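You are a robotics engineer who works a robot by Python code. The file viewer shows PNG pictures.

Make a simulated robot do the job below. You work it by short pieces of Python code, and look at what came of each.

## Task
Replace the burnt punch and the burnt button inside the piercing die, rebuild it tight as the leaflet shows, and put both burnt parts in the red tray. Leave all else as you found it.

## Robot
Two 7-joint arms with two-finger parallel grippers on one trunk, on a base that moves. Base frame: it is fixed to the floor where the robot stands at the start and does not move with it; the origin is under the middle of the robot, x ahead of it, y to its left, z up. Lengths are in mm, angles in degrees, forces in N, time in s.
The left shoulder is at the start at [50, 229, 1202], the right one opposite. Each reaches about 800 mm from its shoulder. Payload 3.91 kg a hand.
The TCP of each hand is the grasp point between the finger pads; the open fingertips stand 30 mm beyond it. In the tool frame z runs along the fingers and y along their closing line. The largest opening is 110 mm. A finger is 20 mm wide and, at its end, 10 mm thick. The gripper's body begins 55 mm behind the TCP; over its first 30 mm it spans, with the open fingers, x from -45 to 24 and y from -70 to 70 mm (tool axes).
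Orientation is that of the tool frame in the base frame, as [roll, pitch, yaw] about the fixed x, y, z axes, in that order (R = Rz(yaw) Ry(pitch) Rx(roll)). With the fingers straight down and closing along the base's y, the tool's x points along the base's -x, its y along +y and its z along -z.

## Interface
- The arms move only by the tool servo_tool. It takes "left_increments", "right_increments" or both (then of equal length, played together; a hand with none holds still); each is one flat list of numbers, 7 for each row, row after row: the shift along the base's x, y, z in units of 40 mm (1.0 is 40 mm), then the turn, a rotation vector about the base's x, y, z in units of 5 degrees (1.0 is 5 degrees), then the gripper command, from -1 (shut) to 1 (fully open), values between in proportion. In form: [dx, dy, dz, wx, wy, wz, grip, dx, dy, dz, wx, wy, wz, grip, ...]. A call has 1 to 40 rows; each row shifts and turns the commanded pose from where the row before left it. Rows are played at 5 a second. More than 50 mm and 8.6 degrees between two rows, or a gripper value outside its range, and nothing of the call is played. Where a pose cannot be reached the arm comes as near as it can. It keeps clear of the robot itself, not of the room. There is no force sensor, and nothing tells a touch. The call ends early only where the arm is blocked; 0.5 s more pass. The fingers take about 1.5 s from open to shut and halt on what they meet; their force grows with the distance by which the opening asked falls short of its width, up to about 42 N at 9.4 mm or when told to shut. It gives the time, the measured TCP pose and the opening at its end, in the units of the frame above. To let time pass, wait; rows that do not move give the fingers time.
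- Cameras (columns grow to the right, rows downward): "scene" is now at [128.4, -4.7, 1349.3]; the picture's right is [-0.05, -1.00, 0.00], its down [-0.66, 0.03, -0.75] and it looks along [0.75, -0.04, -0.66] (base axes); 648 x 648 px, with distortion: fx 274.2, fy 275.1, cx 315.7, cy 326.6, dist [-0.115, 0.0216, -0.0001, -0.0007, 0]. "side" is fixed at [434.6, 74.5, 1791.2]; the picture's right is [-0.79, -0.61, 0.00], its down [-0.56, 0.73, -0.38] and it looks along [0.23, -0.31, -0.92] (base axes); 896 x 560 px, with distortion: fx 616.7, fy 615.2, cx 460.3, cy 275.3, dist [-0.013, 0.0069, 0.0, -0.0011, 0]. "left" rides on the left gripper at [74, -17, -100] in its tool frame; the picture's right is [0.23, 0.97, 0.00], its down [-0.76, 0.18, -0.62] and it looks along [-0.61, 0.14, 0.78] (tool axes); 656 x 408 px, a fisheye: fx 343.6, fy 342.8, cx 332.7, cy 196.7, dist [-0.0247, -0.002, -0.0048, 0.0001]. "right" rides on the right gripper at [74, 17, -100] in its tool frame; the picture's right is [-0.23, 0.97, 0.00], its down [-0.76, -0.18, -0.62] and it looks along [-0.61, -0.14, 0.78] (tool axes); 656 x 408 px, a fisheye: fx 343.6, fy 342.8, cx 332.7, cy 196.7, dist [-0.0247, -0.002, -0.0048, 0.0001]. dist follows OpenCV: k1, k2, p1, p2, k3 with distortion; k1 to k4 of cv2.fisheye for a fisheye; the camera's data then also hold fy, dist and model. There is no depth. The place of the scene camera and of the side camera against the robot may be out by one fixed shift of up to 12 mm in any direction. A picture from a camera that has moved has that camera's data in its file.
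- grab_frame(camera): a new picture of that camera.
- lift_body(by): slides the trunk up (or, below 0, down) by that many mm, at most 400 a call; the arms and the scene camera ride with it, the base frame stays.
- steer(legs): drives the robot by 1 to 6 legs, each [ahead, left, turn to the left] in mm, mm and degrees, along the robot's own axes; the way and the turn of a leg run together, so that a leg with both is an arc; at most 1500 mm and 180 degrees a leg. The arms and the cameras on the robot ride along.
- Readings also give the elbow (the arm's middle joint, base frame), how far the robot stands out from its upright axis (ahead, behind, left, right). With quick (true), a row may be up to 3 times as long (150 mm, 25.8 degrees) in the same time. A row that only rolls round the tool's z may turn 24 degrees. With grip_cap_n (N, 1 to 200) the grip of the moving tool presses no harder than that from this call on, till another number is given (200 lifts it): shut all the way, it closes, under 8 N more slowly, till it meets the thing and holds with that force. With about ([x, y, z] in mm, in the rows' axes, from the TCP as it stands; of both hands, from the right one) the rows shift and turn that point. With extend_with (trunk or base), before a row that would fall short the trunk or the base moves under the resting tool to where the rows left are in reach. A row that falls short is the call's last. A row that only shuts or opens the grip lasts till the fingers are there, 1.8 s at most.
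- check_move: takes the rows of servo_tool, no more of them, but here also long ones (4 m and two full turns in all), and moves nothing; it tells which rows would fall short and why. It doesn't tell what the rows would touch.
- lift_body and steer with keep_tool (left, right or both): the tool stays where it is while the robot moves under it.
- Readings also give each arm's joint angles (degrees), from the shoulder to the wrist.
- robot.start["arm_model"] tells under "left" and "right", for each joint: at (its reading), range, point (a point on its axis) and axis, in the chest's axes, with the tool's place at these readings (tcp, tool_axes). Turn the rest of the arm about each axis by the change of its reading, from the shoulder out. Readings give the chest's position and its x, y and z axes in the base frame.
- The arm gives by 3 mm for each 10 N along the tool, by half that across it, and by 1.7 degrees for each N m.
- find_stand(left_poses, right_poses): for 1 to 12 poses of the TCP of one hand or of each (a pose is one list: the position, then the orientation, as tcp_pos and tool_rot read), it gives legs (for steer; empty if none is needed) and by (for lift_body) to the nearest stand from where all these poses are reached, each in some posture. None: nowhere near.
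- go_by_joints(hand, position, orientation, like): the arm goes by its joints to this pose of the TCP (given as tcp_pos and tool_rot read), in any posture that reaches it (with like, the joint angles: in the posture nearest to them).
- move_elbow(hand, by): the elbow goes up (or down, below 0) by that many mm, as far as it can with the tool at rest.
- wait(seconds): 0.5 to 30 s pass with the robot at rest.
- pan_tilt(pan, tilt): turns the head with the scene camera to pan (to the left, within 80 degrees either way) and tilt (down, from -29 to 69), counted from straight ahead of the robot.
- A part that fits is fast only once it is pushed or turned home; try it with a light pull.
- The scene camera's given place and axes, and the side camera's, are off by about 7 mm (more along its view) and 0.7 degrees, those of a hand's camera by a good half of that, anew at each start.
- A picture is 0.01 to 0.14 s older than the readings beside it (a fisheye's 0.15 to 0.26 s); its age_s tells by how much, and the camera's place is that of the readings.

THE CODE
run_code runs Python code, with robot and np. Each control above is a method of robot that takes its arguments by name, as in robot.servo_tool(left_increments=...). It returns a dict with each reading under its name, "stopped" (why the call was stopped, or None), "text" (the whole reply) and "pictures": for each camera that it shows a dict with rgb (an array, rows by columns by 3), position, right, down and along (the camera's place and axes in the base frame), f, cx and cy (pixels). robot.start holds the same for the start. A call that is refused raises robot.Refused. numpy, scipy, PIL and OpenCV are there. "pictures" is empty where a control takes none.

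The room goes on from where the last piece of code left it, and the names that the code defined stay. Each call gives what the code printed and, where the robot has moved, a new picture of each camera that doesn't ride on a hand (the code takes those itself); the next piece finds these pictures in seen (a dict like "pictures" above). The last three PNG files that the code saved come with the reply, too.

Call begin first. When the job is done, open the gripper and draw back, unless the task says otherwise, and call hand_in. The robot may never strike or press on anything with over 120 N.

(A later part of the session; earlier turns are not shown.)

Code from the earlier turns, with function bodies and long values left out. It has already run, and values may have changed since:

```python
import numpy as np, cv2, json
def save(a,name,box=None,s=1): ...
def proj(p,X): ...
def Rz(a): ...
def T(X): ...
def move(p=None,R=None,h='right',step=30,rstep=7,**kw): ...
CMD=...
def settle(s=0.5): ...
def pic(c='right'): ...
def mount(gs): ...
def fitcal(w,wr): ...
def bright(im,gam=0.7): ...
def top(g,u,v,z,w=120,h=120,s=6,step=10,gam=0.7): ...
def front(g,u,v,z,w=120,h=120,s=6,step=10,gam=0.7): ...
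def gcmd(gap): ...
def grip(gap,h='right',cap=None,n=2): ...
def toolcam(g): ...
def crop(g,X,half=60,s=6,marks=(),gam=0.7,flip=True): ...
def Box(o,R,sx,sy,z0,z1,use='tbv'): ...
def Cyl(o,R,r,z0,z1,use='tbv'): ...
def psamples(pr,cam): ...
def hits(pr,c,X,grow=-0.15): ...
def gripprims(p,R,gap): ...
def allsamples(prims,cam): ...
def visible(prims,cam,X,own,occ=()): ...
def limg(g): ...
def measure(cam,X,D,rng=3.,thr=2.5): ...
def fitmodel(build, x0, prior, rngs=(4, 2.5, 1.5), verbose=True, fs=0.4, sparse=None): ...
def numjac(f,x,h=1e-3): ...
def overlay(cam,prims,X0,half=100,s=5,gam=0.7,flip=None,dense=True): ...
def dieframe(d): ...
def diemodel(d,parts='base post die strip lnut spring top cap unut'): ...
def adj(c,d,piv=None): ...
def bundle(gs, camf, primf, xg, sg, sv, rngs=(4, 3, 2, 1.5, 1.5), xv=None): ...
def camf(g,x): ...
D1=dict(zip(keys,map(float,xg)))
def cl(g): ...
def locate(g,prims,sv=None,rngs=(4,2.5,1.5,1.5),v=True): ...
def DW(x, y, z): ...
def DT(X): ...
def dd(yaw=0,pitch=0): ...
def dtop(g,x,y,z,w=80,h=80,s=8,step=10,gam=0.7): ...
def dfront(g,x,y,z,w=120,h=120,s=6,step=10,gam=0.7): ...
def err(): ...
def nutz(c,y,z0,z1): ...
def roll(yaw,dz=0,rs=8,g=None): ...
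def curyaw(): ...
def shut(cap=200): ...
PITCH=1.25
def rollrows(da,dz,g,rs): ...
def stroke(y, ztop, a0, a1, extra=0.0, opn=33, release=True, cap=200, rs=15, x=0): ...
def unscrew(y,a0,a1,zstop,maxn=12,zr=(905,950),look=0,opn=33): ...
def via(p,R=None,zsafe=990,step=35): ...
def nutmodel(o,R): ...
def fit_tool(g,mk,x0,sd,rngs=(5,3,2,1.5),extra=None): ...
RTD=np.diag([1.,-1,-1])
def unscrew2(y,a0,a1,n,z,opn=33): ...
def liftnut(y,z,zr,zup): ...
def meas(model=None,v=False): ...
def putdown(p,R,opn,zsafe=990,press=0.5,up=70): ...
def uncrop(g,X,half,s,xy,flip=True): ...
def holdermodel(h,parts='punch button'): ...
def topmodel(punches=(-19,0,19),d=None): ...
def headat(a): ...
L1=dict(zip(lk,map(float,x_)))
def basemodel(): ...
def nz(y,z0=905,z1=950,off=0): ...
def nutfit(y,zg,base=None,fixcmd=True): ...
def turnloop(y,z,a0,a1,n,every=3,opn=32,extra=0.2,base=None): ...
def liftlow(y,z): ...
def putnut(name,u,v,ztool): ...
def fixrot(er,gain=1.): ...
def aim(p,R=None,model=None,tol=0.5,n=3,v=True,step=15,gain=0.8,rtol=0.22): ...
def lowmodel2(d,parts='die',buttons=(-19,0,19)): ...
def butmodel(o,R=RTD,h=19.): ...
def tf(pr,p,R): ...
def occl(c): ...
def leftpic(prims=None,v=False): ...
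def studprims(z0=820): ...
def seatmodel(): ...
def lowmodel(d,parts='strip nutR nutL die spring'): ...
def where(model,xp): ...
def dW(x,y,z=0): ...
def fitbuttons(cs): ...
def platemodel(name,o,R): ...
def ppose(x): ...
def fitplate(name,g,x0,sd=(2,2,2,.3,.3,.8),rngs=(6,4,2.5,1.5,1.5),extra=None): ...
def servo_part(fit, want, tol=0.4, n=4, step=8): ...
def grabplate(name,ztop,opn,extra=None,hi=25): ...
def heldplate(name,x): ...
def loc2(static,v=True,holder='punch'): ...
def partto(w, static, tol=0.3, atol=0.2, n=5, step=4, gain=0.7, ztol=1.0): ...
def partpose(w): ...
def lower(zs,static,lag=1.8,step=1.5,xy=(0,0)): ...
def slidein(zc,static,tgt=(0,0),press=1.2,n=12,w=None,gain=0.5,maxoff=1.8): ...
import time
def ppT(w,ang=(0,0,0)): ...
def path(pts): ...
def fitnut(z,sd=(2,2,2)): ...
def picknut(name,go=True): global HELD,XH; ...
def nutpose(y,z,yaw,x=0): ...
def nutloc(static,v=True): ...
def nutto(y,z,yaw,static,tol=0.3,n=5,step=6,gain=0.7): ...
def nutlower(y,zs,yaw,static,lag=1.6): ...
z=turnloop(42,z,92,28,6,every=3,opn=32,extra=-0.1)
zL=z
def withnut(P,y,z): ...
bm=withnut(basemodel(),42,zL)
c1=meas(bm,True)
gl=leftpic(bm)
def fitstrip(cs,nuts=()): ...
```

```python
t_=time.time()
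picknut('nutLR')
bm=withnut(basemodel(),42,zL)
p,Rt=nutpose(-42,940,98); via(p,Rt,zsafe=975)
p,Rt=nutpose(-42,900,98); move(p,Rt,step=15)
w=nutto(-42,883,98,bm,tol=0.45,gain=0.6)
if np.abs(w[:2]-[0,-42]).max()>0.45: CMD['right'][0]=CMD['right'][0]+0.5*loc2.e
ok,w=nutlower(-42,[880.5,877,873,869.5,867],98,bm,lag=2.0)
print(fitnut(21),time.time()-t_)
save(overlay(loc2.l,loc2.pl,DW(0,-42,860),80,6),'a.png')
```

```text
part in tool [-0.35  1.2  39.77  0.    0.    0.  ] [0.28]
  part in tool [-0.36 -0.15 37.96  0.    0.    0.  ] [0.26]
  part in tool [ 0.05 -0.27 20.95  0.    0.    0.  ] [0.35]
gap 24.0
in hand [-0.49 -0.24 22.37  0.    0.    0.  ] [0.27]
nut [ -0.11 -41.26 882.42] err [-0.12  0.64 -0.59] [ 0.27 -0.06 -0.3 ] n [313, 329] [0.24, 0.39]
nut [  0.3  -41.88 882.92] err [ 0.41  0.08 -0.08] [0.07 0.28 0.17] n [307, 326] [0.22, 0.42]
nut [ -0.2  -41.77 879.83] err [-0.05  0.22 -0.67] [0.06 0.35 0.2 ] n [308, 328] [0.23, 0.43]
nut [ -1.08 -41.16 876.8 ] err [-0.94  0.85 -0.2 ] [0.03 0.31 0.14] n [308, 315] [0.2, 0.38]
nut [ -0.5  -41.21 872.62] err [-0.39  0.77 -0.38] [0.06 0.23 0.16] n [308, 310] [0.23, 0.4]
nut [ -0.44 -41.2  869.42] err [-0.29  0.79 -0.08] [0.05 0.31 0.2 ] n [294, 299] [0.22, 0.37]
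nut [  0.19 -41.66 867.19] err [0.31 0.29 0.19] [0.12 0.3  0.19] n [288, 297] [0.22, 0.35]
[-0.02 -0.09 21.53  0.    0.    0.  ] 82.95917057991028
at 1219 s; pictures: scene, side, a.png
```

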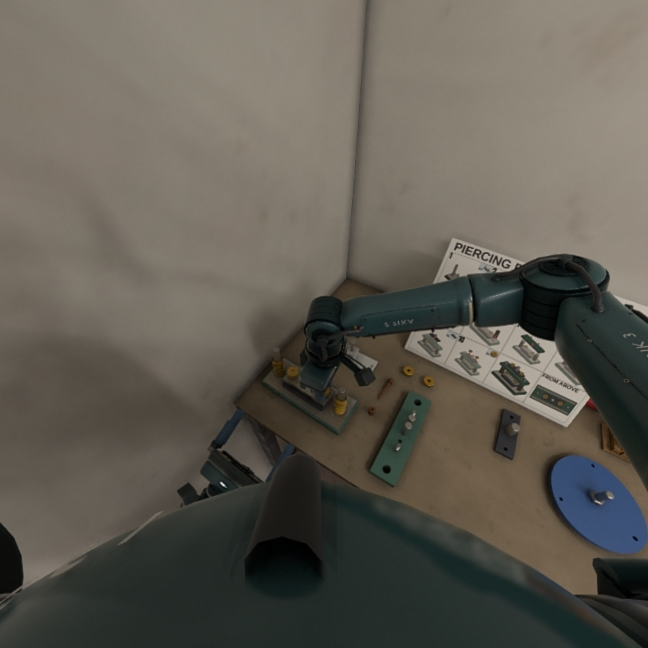

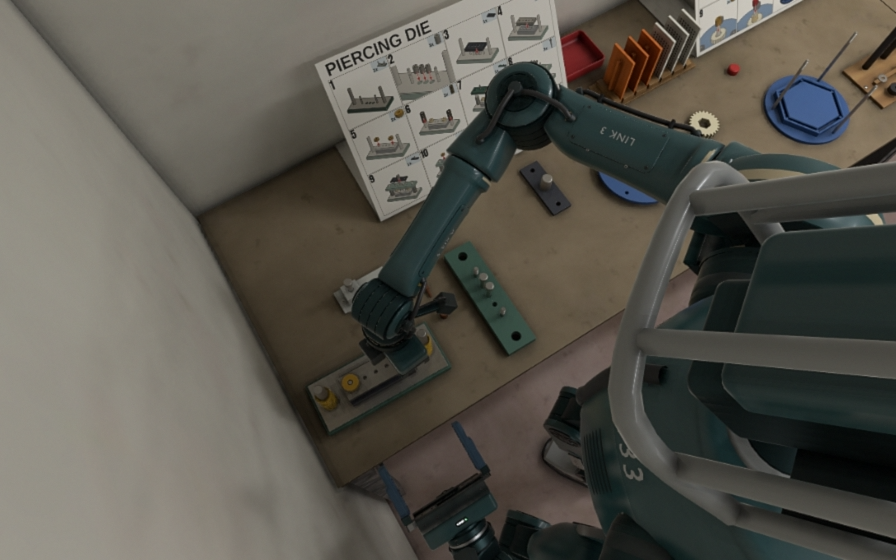

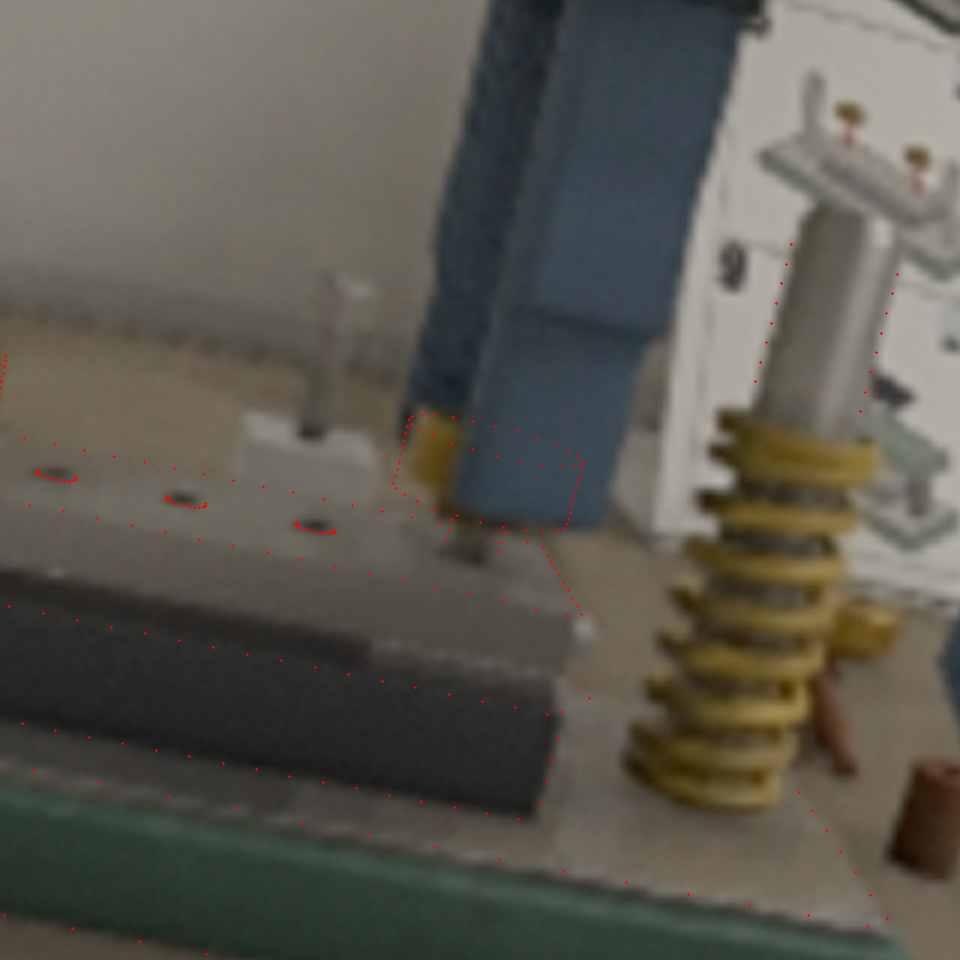

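```python
t_=time.time()
move(CMD['right'][0]-[0,0,0.7],None,step=1)
roll(30,dz=-0.6,rs=10); print(err()); grip(32); HELD=[]
LSTATE='die strip nutLx nutRx'
bR=withnut(basemodel(),42,zL)
roll(100,rs=22); z=nutfit(-42,867.5,bR); print(z,T(nutfit.e))
z=turnloop(-42,z,100,30,4,every=2,opn=32,extra=-0.5,base=bR)
z=turnloop(-42,z,100,30,9,every=3,opn=32,extra=-0.1,base=bR); zR=z
save(overlay(nutfit.c,nutfit.m,DW(0,-42,865),100,5),'a.png')
```

```text
('e', array([-0.95,  0.35, -0.47]), array([-0.05,  0.09,  0.01]), 'gap', 23.9)
866.8843562449289 [-0.54  0.72 -0.34]
1 exp 866.4 seen 866.36 aim err [0.09 0.25 0.63] gap 22.9 rot 0.2 35
3 exp 865.9 seen 865.94 aim err [-0.66 -0.06  0.35] gap 23.3 rot -0.1 55
2 exp 865.19 seen 864.86 aim err [-0.46  0.05 -1.02] gap 24.6 rot -0.1 85
5 exp 864.3 seen 864.29 aim err [ 0.51  0.09 -0.06] gap 24.5 rot -0.4 115
8 exp 863.57 seen 863.52 aim err [ 0.09  0.32 -1.21] gap 23.1 rot 0.0 149
at 1277 s; pictures: scene, side, a.png
```

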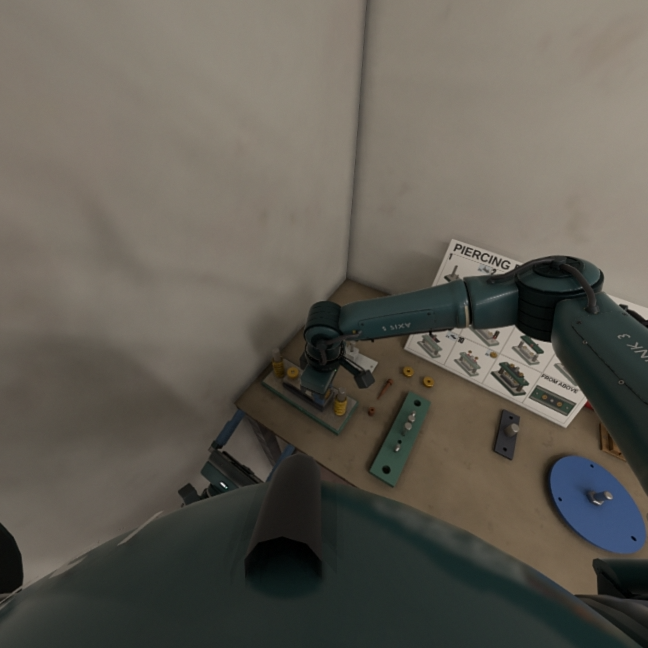

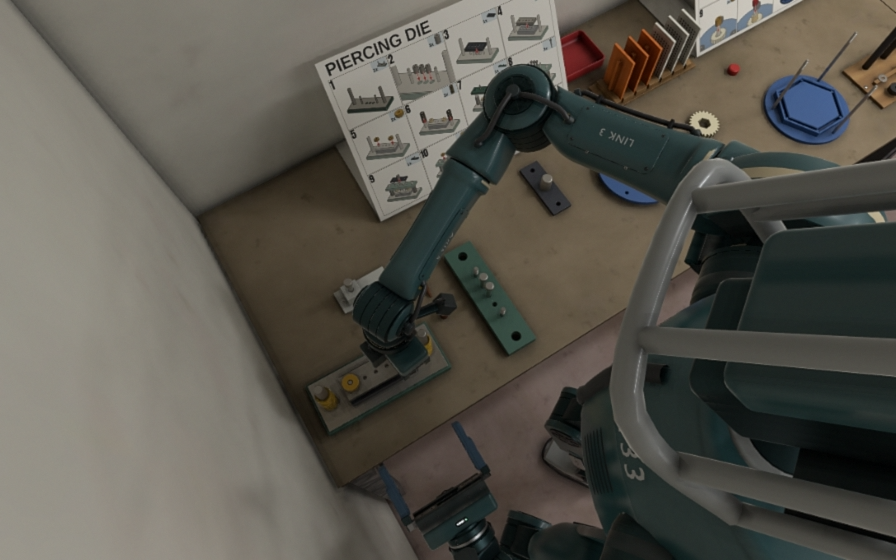

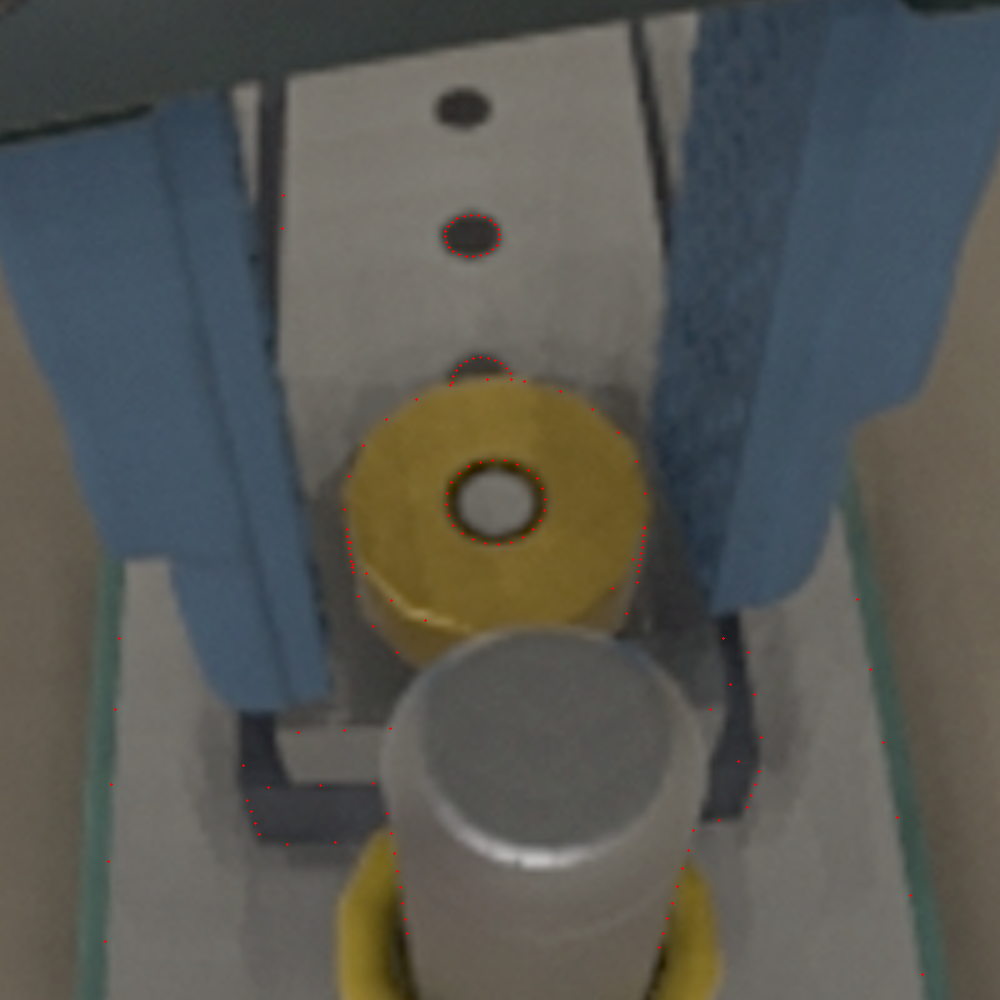

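```python
from scipy import ndimage as ndi
def nutphase(g=None,zt=20.3):
    # phase (deg, mod 30) of the nut's 12 corners in the tool frame
    g=pic() if g is None else g
    x,c=fit_tool(g,lambda x:nutmodel(x,RTD),[0,0,zt],[2,2,2])
    im=g['rgb'].astype(float); Y=ndi.gaussian_filter(0.5*(im[...,0]+im[...,1])-im[...,2],0.7)
    ph=np.radians(np.arange(110,251,1.5)); rr=np.arange(11.2,14.6,0.05); out=[]
    for a in ph:
        P=np.c_[x[0]+rr*np.cos(a),x[1]+rr*np.sin(a),np.full(len(rr),x[2])]; uv=proj(c,P)
        v=ndi.map_coordinates(Y,[uv[:,1],uv[:,0]],order=1); d=np.clip(-np.gradient(v),0,None)**2
        out.append((d*rr).sum()/d.sum())
    out=np.array(out); A=np.c_[np.ones(len(ph)),np.cos(ph),np.sin(ph),np.cos(2*ph),np.sin(2*ph),np.cos(12*ph),np.sin(12*ph)]
    k=np.linalg.lstsq(A,out,rcond=None)[0]; nutphase.x=x; nutphase.c=c; nutphase.g=g
    return round(float(np.degrees(np.arctan2(k[6],k[5]))/12%30),1),round(float(np.hypot(k[5],k[6])),2)
def tstroke(y,z,a0,a1,sub=10,lim=None,opn=32,release=True,ph=True):
    go=gcmd(opn); move(DW(0,y,z+20.3),None,step=5); roll(a0,rs=22); 
    gap=shut(200); e0=err(); print('start gap',gap,'rot',e0[2].round(2),nutphase() if ph else '')
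    n=int(round(abs(a1-a0)/sub)); res=[]
    for a in np.linspace(a0,a1,n+1)[1:]:
        roll(a,dz=-sub/360*PITCH,rs=5); e=err(); q=nutphase() if ph else ''
        print('  yaw',round(a),'lag',round(e[2][2],2),'gap',e[-1],'pos',e[1].round(1),q); res.append(e[2][2])
        if lim is not None and e[2][2]>lim: break
    if release: grip(opn)
    return res
t_=time.time()
r=tstroke(-42,863.5,100,30,sub=14,lim=0.9)
if max(r)<0.9: r=tstroke(-42,863.3,100,30,sub=14,lim=0.9)
if max(r)<0.9: r=tstroke(-42,863.1,100,30,sub=14,lim=0.9)
roll(100,rs=22); print(nutfit(-42,863,bR),T(nutfit.e),time.time()-t_)
save(overlay(nutfit.c,nutfit.m,DW(0,-42,865),100,5),'a.png')
```

```text
start gap 24.7 rot [ 0.21 -0.07 -0.09] (14.6, 0.09)
  yaw 86 lag 0.01 gap 24.7 pos [-0.2 -0.2 -0.4] (15.5, 0.12)
  yaw 72 lag 0.31 gap 24.7 pos [-0.1 -0.2 -0.3] (15.8, 0.09)
  yaw 58 lag -0.09 gap 24.7 pos [-0.  -0.3 -0.4] (14.4, 0.1)
  yaw 44 lag 0.01 gap 24.7 pos [ 0.1 -0.3 -0.3] (14.5, 0.08)
  yaw 30 lag -0.29 gap 24.7 pos [ 0.1 -0.3 -0.3] (15.1, 0.09)
start gap 23.0 rot [ 0.08  0.11 -0.19] (23.3, 0.09)
  yaw 86 lag -0.09 gap 23.0 pos [-0.4  0.4  0.4] (23.0, 0.09)
  yaw 72 lag -0.19 gap 23.0 pos [-0.5  0.4  0.4] (24.3, 0.11)
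  yaw 58 lag 0.21 gap 23.0 pos [-0.5  0.4  0.4] (23.3, 0.08)
  yaw 44 lag 0.11 gap 23.0 pos [-0.5  0.4  0.4] (23.6, 0.09)
  yaw 30 lag -0.29 gap 23.0 pos [-0.5  0.5  0.4] (23.8, 0.11)
start gap 24.6 rot [0.18 0.13 0.01] (4.4, 0.19)
  yaw 86 lag 0.11 gap 24.6 pos [-0.4  0.2  0.7] (4.3, 0.17)
  yaw 72 lag -0.19 gap 24.6 pos [-0.5  0.3  0.8] (4.2, 0.18)
  yaw 58 lag 0.01 gap 24.6 pos [-0.6  0.3  0.7] (4.6, 0.21)
  yaw 44 lag 0.11 gap 24.6 pos [-0.6  0.4  0.8] (4.7, 0.2)
  yaw 30 lag 0.11 gap 24.6 pos [-0.5 -0.4  0.3] (3.9, 0.2)
863.0489711514325 [-0.83  0.46  0.49] 113.0563530921936
at 1301 s; pictures: scene, side, a.png
```

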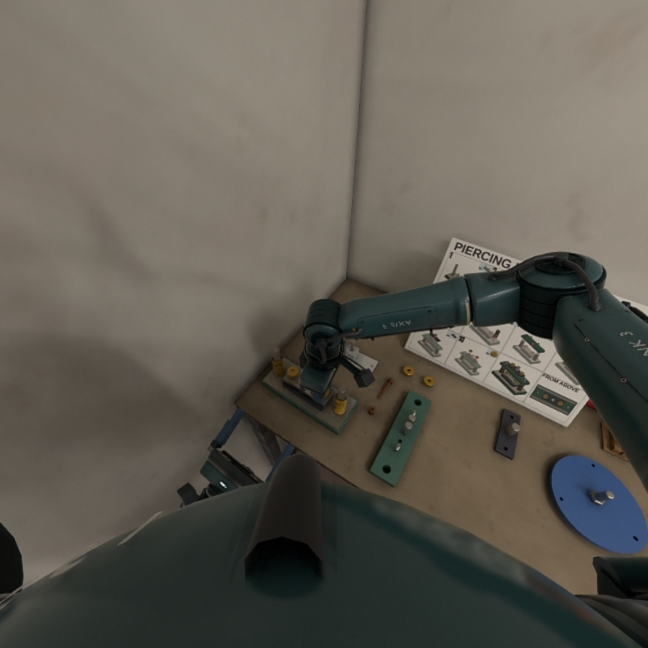

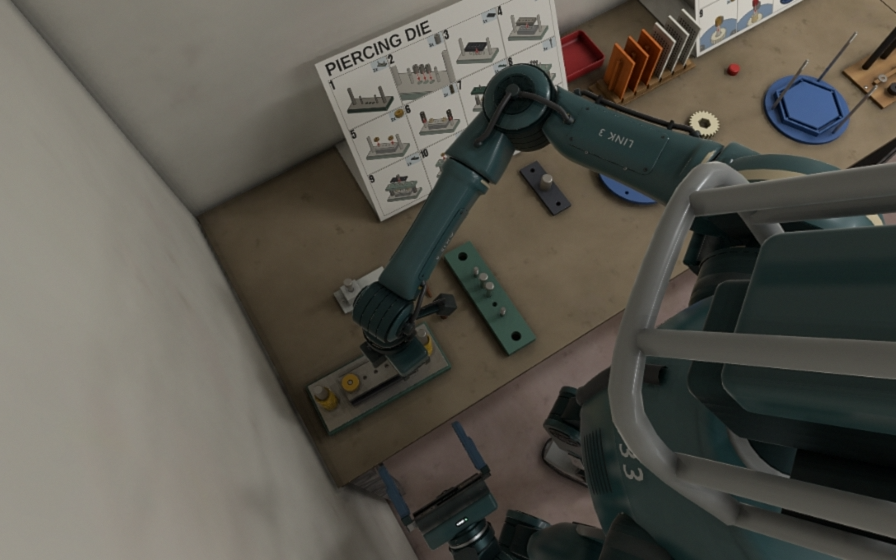

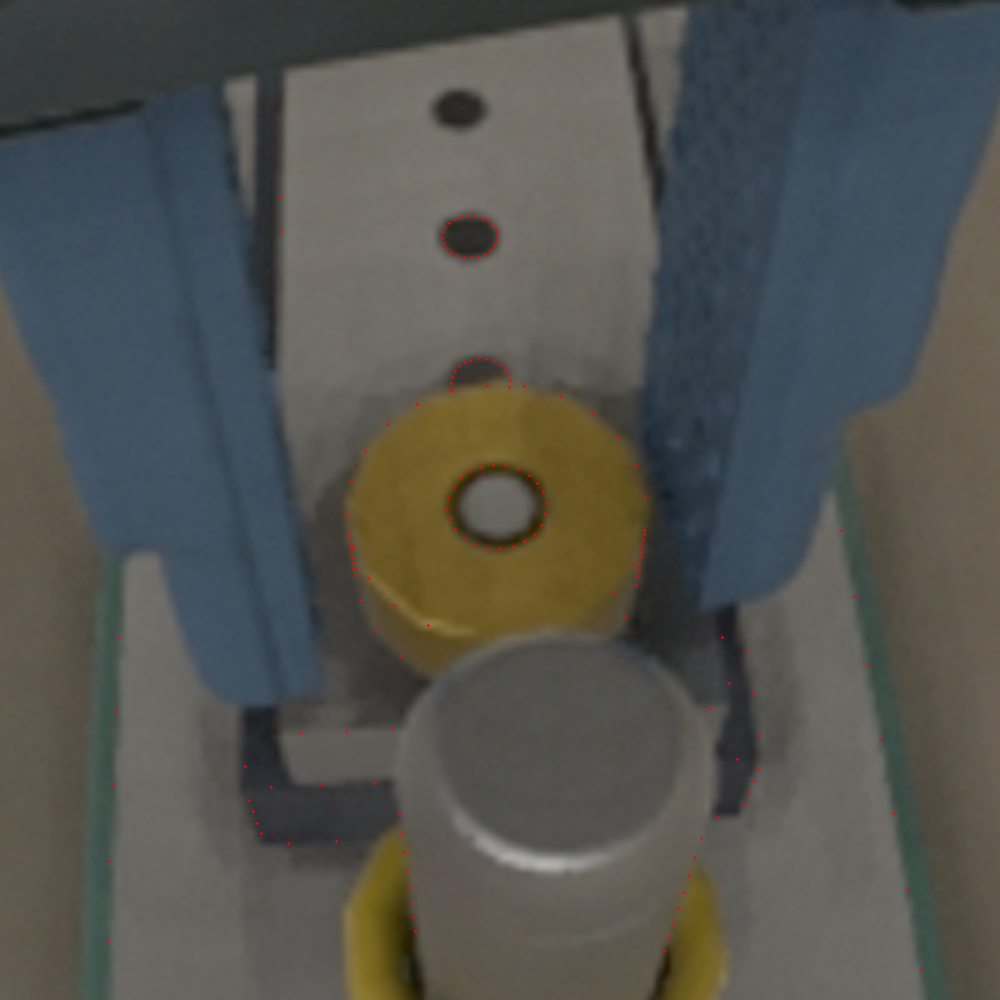

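```python
def tstroke(y,z,a0,a1,sub=14,slip=6,opn=32,release=True,lim=2.5):
    move(DW(0,y,z+20.3),None,step=5); roll(a0,rs=22); 
    gap=shut(200); e0=err(); q0=nutphase(); print('start gap',gap,'rot',e0[2].round(2),q0)
    n=int(round(abs(a1-a0)/sub)); tot=0; qp=q0[0]; out=[]
    for a in np.linspace(a0,a1,n+1)[1:]:
        roll(a,dz=-sub/360*PITCH*(0.5 if tot>3 else 1),rs=5); e=err(); q=nutphase(); d=(qp-q[0]+8)%30-8; tot+=d; qp=q[0]
        out.append((round(a),round(float(e[2][2]),1),e[-1],q[0],round(tot,1)))
        if abs(tot)>slip or e[2][2]>lim: break
    print('  ',out,'pos',e[1].round(1))
    if release: grip(opn)
    return abs(tot)>slip or e[2][2]>lim
t_=time.time()
for k in range(3):
    if tstroke(-42,862.9,100,30): break
roll(100,rs=22); print(nutfit(-42,863,bR),T(nutfit.e),time.time()-t_)
save(overlay(nutfit.c,nutfit.m,DW(0,-42,865),100,5),'a.png')
```

```text
start gap 23.8 rot [ 0.11 -0.08 -0.39] (12.4, 0.16)
   [(86, -0.2, 23.3, 10.7, 1.7), (72, 0.0, 23.3, 10.7, 1.7), (58, -0.4, 23.3, 10.3, 2.1), (44, -0.2, 23.3, 10.7, 1.7), (30, -0.2, 23.3, 9.9, 2.5)] pos [-0.7 -1.2  0.8]
start gap 24.4 rot [-0.1  -0.01  0.01] (19.7, 0.05)
   [(86, -0.3, 24.4, 18.8, 0.9), (72, -0.2, 24.4, 19.3, 0.4), (58, -0.3, 24.4, 19.5, 0.2), (44, -0.2, 24.4, 19.1, 0.6), (30, -0.3, 24.4, 20.5, -0.8)] pos [ 0.1 -0.5  0.8]
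start gap 23.8 rot [-0.01  0.1  -0.19] (1.5, 0.16)
   [(86, -0.5, 23.8, 1.4, 0.1), (72, -0.3, 23.8, 1.4, 0.1), (58, -0.2, 23.8, 2.0, -0.5), (44, -0.4, 23.7, 1.9, -0.4), (30, -0.3, 23.7, 1.9, -0.4)] pos [1.9 0.9 2. ]
862.7019141105757 [0.36 0.05 1.5 ] 124.89590263366699
at 1326 s; pictures: scene, side, a.png
```

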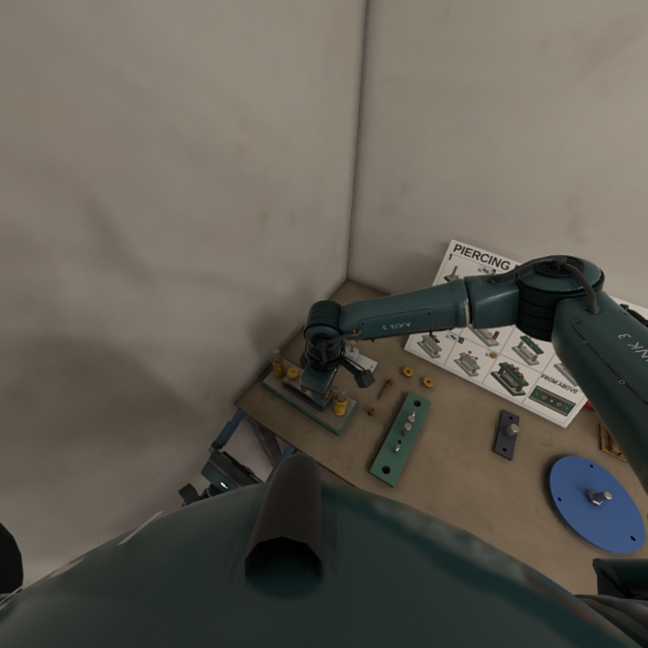

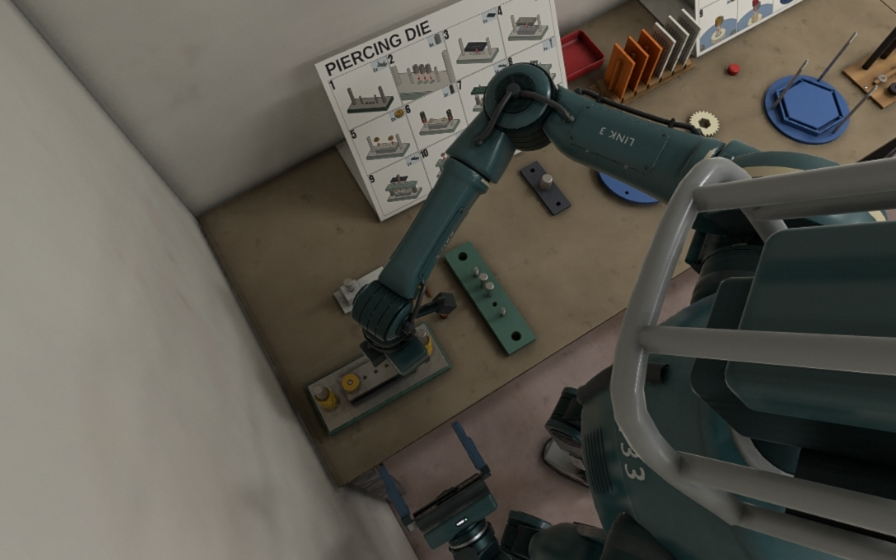

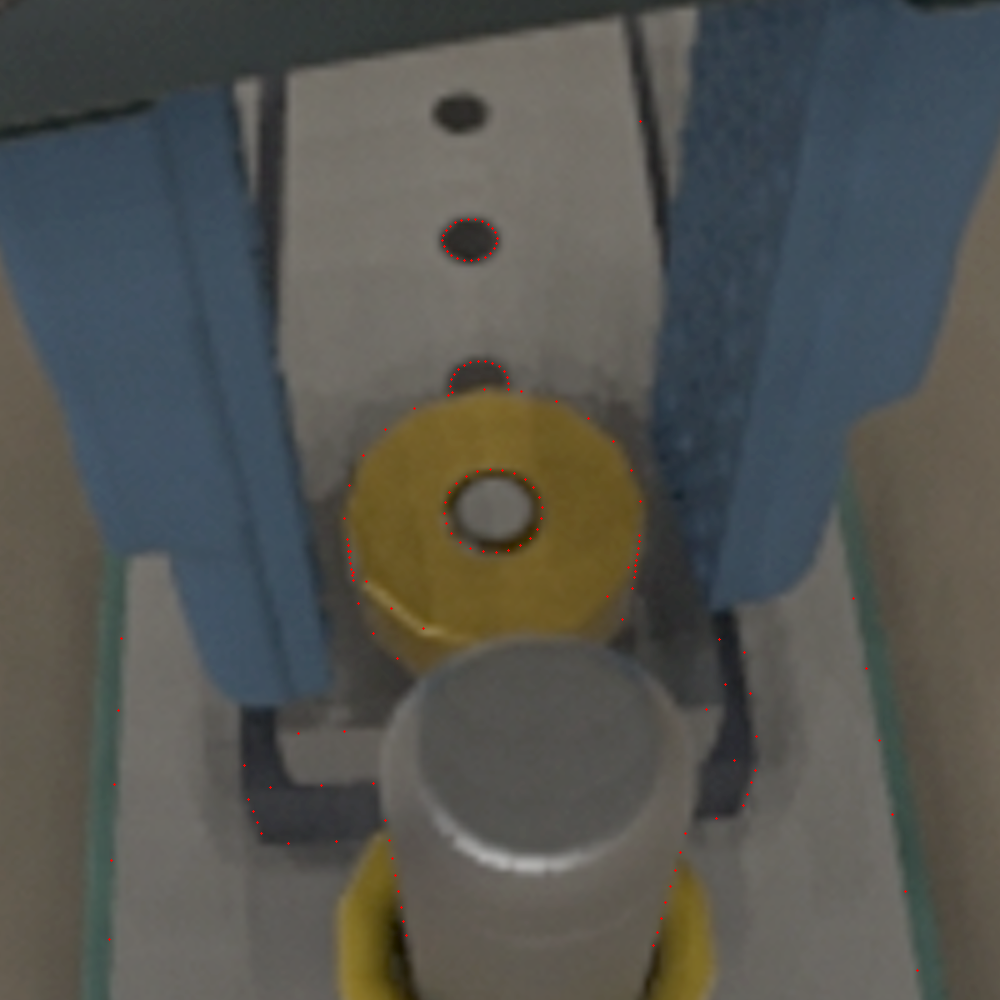

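```python
t_=time.time()
for k in range(2):
    if tstroke(-42,862.7,100,30,sub=7): break
roll(100,rs=22); print(nutfit(-42,863,bR),T(nutfit.e),time.time()-t_)
save(overlay(nutfit.c,nutfit.m,DW(0,-42,865),100,5),'a.png')
```

```text
start gap 24.2 rot [ 0.07  0.21 -0.19] (8.2, 0.14)
   [(93, 0.0, 24.2, 8.7, -0.5), (86, -0.1, 24.2, 10.2, -2.0), (79, -0.1, 24.2, 9.2, -1.0), (72, -0.1, 24.2, 8.6, -0.4), (65, -0.3, 24.2, 8.8, -0.6), (58, -0.2, 24.2, 8.6, -0.4), (51, -0.3, 24.2, 8.8, -0.6), (44, 0.0, 24.2, 8.7, -0.5), (37, -0.2, 24.2, 9.2, -1.0), (30, -0.2, 24.2, 8.2, 0.0)] pos [-0.6 -1.   0. ]
start gap 24.4 rot [-0.11  0.08 -0.29] (20.2, 0.06)
   [(93, 0.0, 23.6, 13.9, 6.3)] pos [-0.7 -0.8  0. ]
862.3976624344958 [ 0.09 -0.75  0.14] 67.70474815368652
at 1341 s; pictures: scene, side, a.png
```

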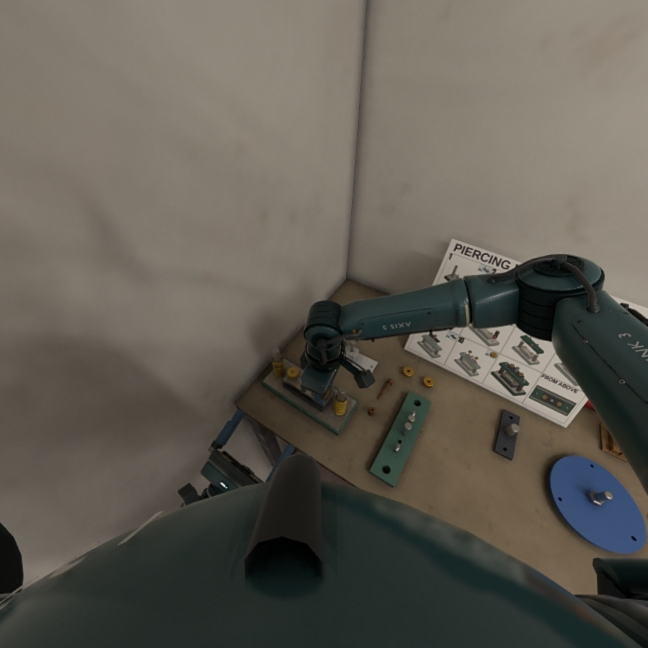

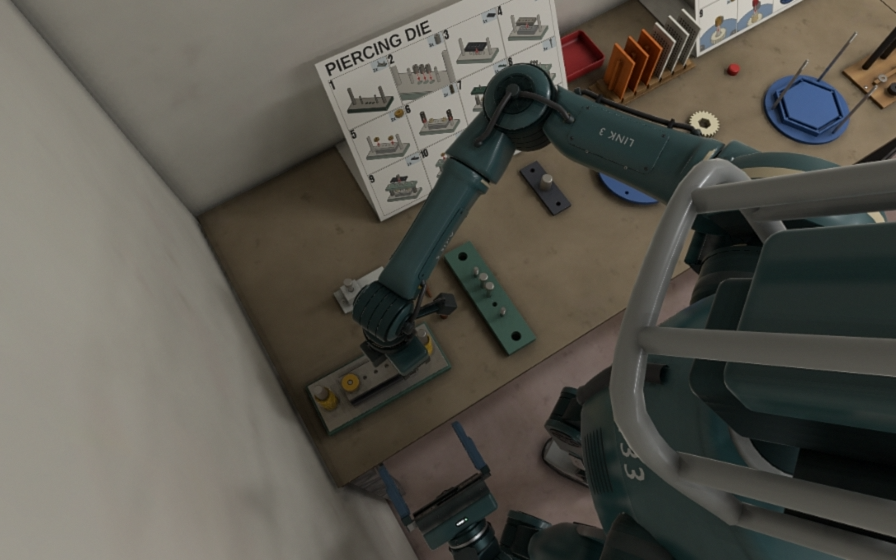

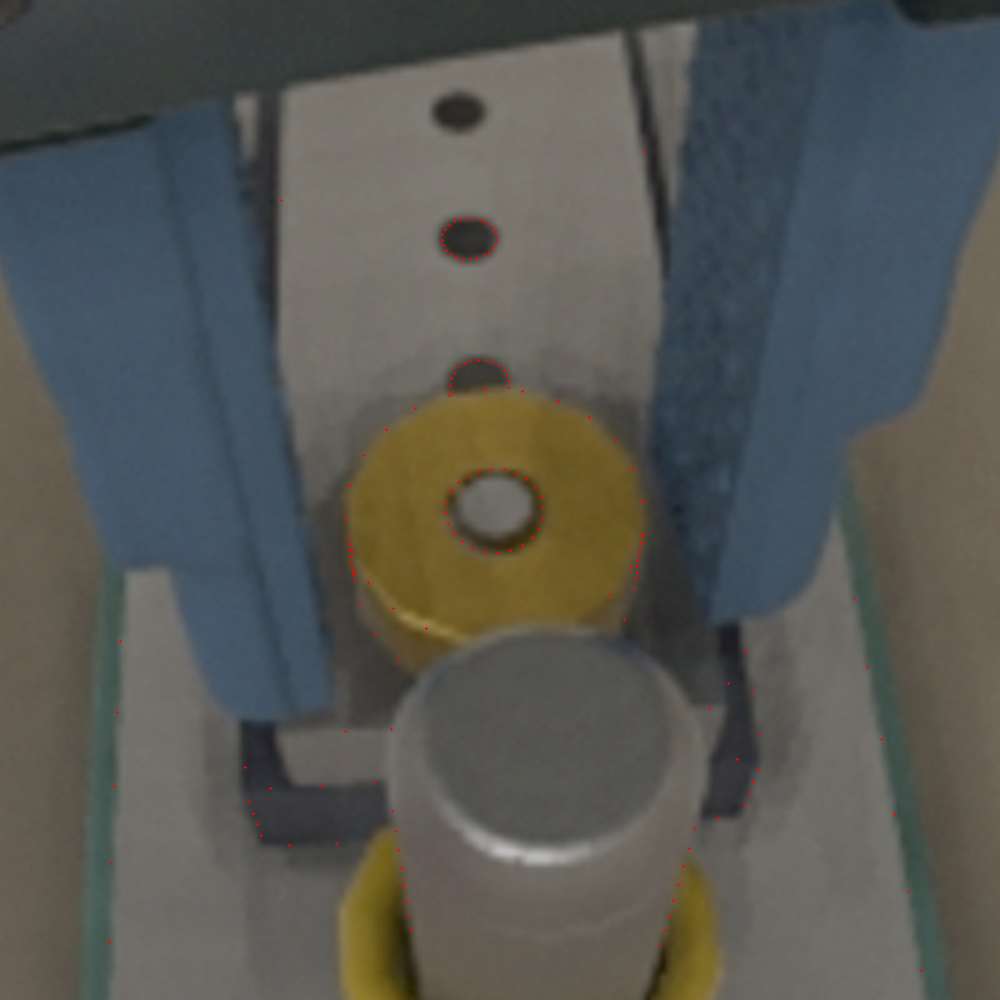

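```python
t_=time.time()
r=tstroke(-42,862.6,100,30,sub=7,slip=26)
roll(100,rs=22); print(r,nutfit(-42,863,bR),T(nutfit.e),time.time()-t_, nutphase())
gl=leftpic(bR); save(overlay(gl,withnut(bR,-42,863),DW(0,0,850),120,5),'a.png')
```

```text
start gap 24.6 rot [-0.08 -0.11 -0.49] (21.7, 0.07)
   [(93, -0.1, 24.0, 14.4, 7.3), (86, 0.2, 23.3, 10.7, 11.0), (79, -0.1, 23.2, 9.9, 11.8), (72, 0.3, 23.2, 8.9, 12.8), (65, 0.2, 23.2, 10.2, 11.5), (58, 0.3, 23.2, 9.7, 12.0), (51, 0.1, 23.2, 8.6, 13.1), (44, 0.1, 23.2, 7.7, 14.0), (37, 0.1, 23.2, 7.9, 13.8), (30, 0.3, 23.2, 7.6, 14.1)] pos [ 0.  -0.4  1.3]
False 862.0563977261243 [0.42 0.2  0.52] 53.887999296188354 (16.6, 0.12)
at 1352 s; pictures: scene, side, a.png
```

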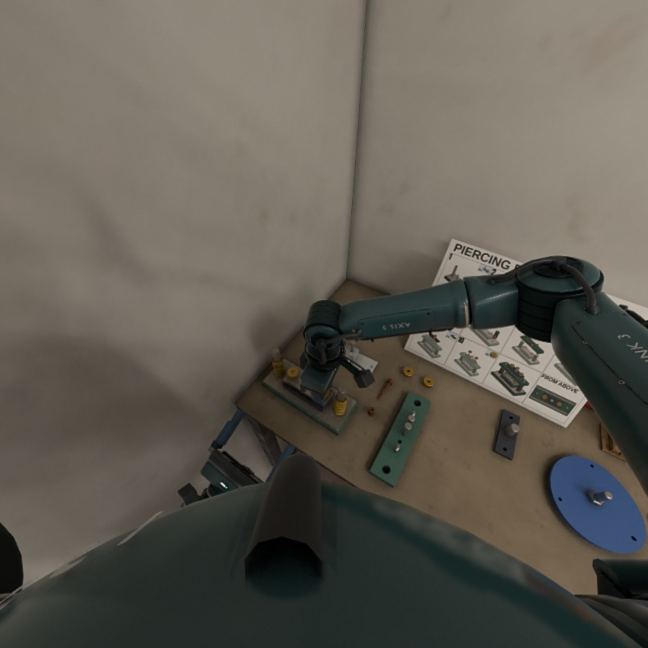

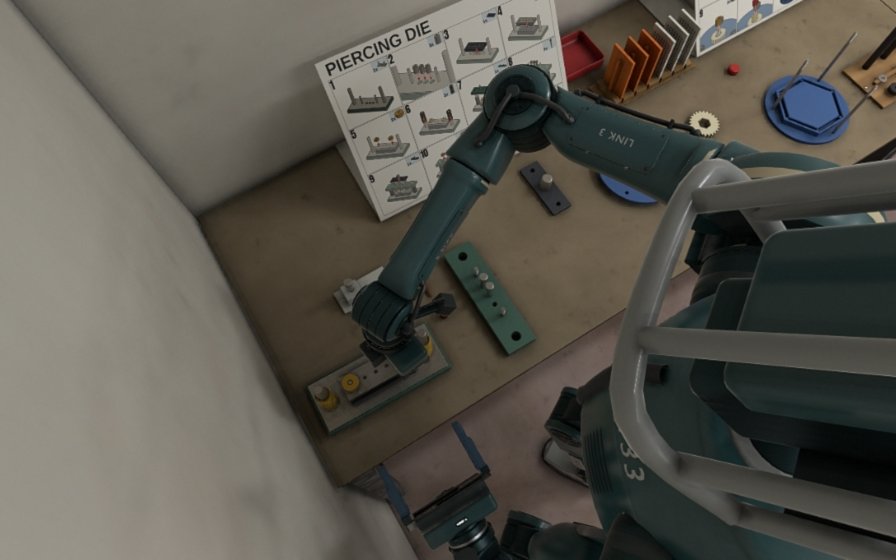

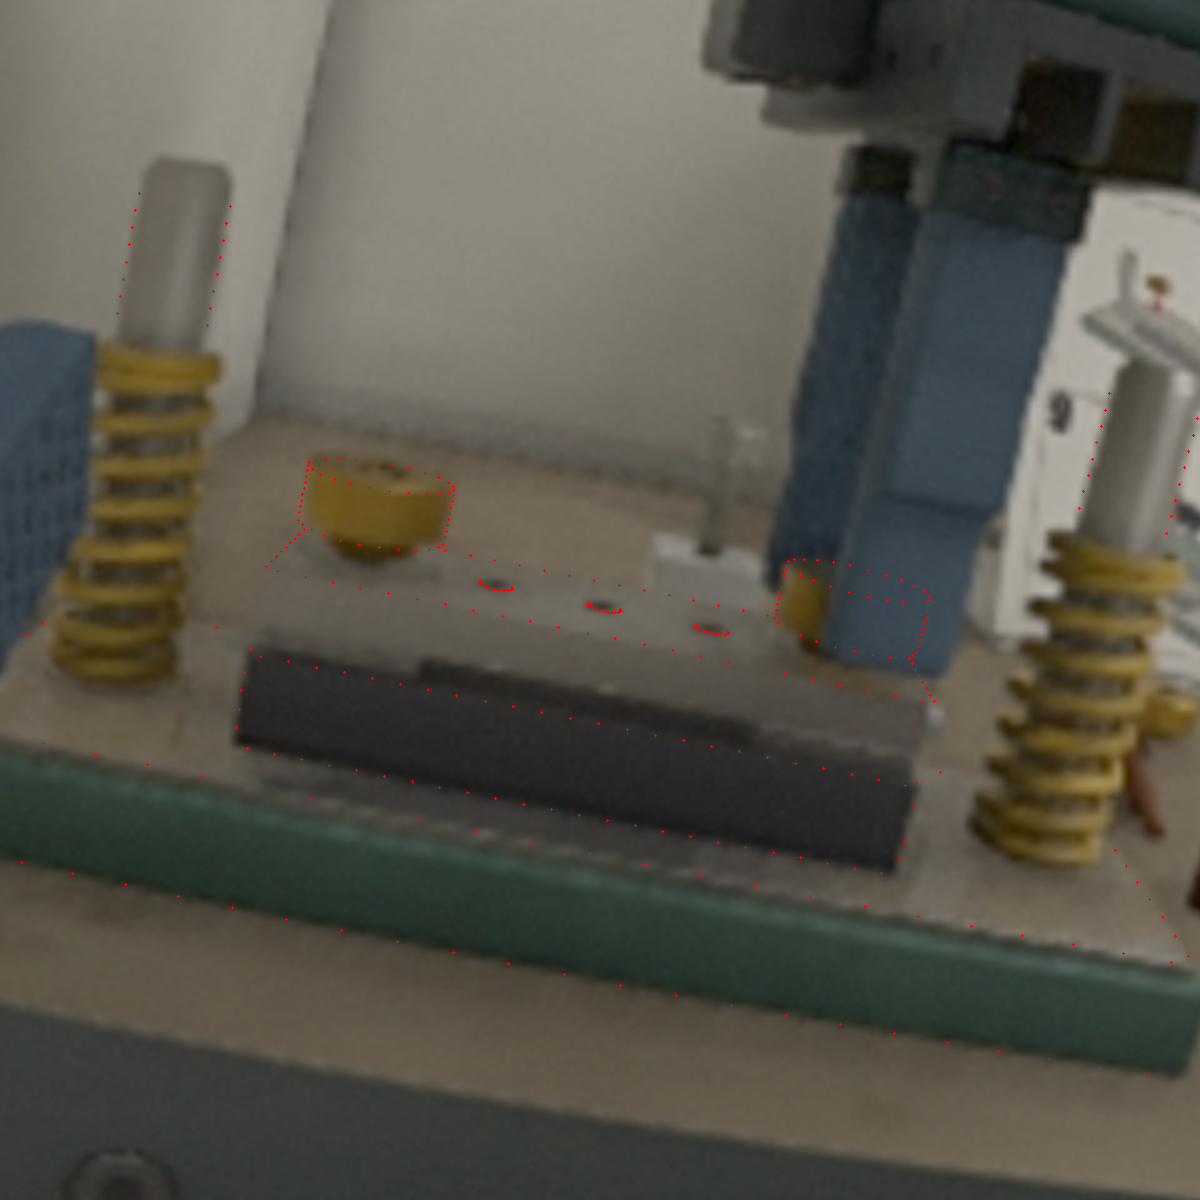

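```python
t_=time.time()
r=tstroke(-42,862.3,100,30,sub=7,slip=36)
roll(100,rs=22); print(r,nutfit(-42,862.5,bR),T(nutfit.e),time.time()-t_, nutphase())
gl=leftpic(bR); save(overlay(gl,withnut(bR,-42,862),DW(0,0,850),120,5),'a.png')
```

```text
start gap 24.8 rot [-0.01  0.1  -0.49] (13.4, 0.07)
   [(93, 0.3, 24.8, 10.8, 2.6), (86, -0.1, 24.2, 6.4, 7.0), (79, -0.6, 23.7, 26.8, 16.6), (72, 0.6, 23.2, 23.0, 20.4), (65, 0.3, 23.2, 22.1, 21.3), (58, 0.6, 23.2, 21.8, 21.6), (51, 0.8, 23.2, 22.0, 21.4), (44, 0.5, 23.2, 21.9, 21.5), (37, 0.7, 23.3, 21.2, 22.2), (30, 0.9, 23.3, 21.3, 22.1)] pos [ 0.1 -0.2  0.6]
False 861.9912004920386 [-0.09 -0.58 -0.36] 54.21169829368591 (29.9, 0.13)
at 1364 s; pictures: scene, side, a.png
```

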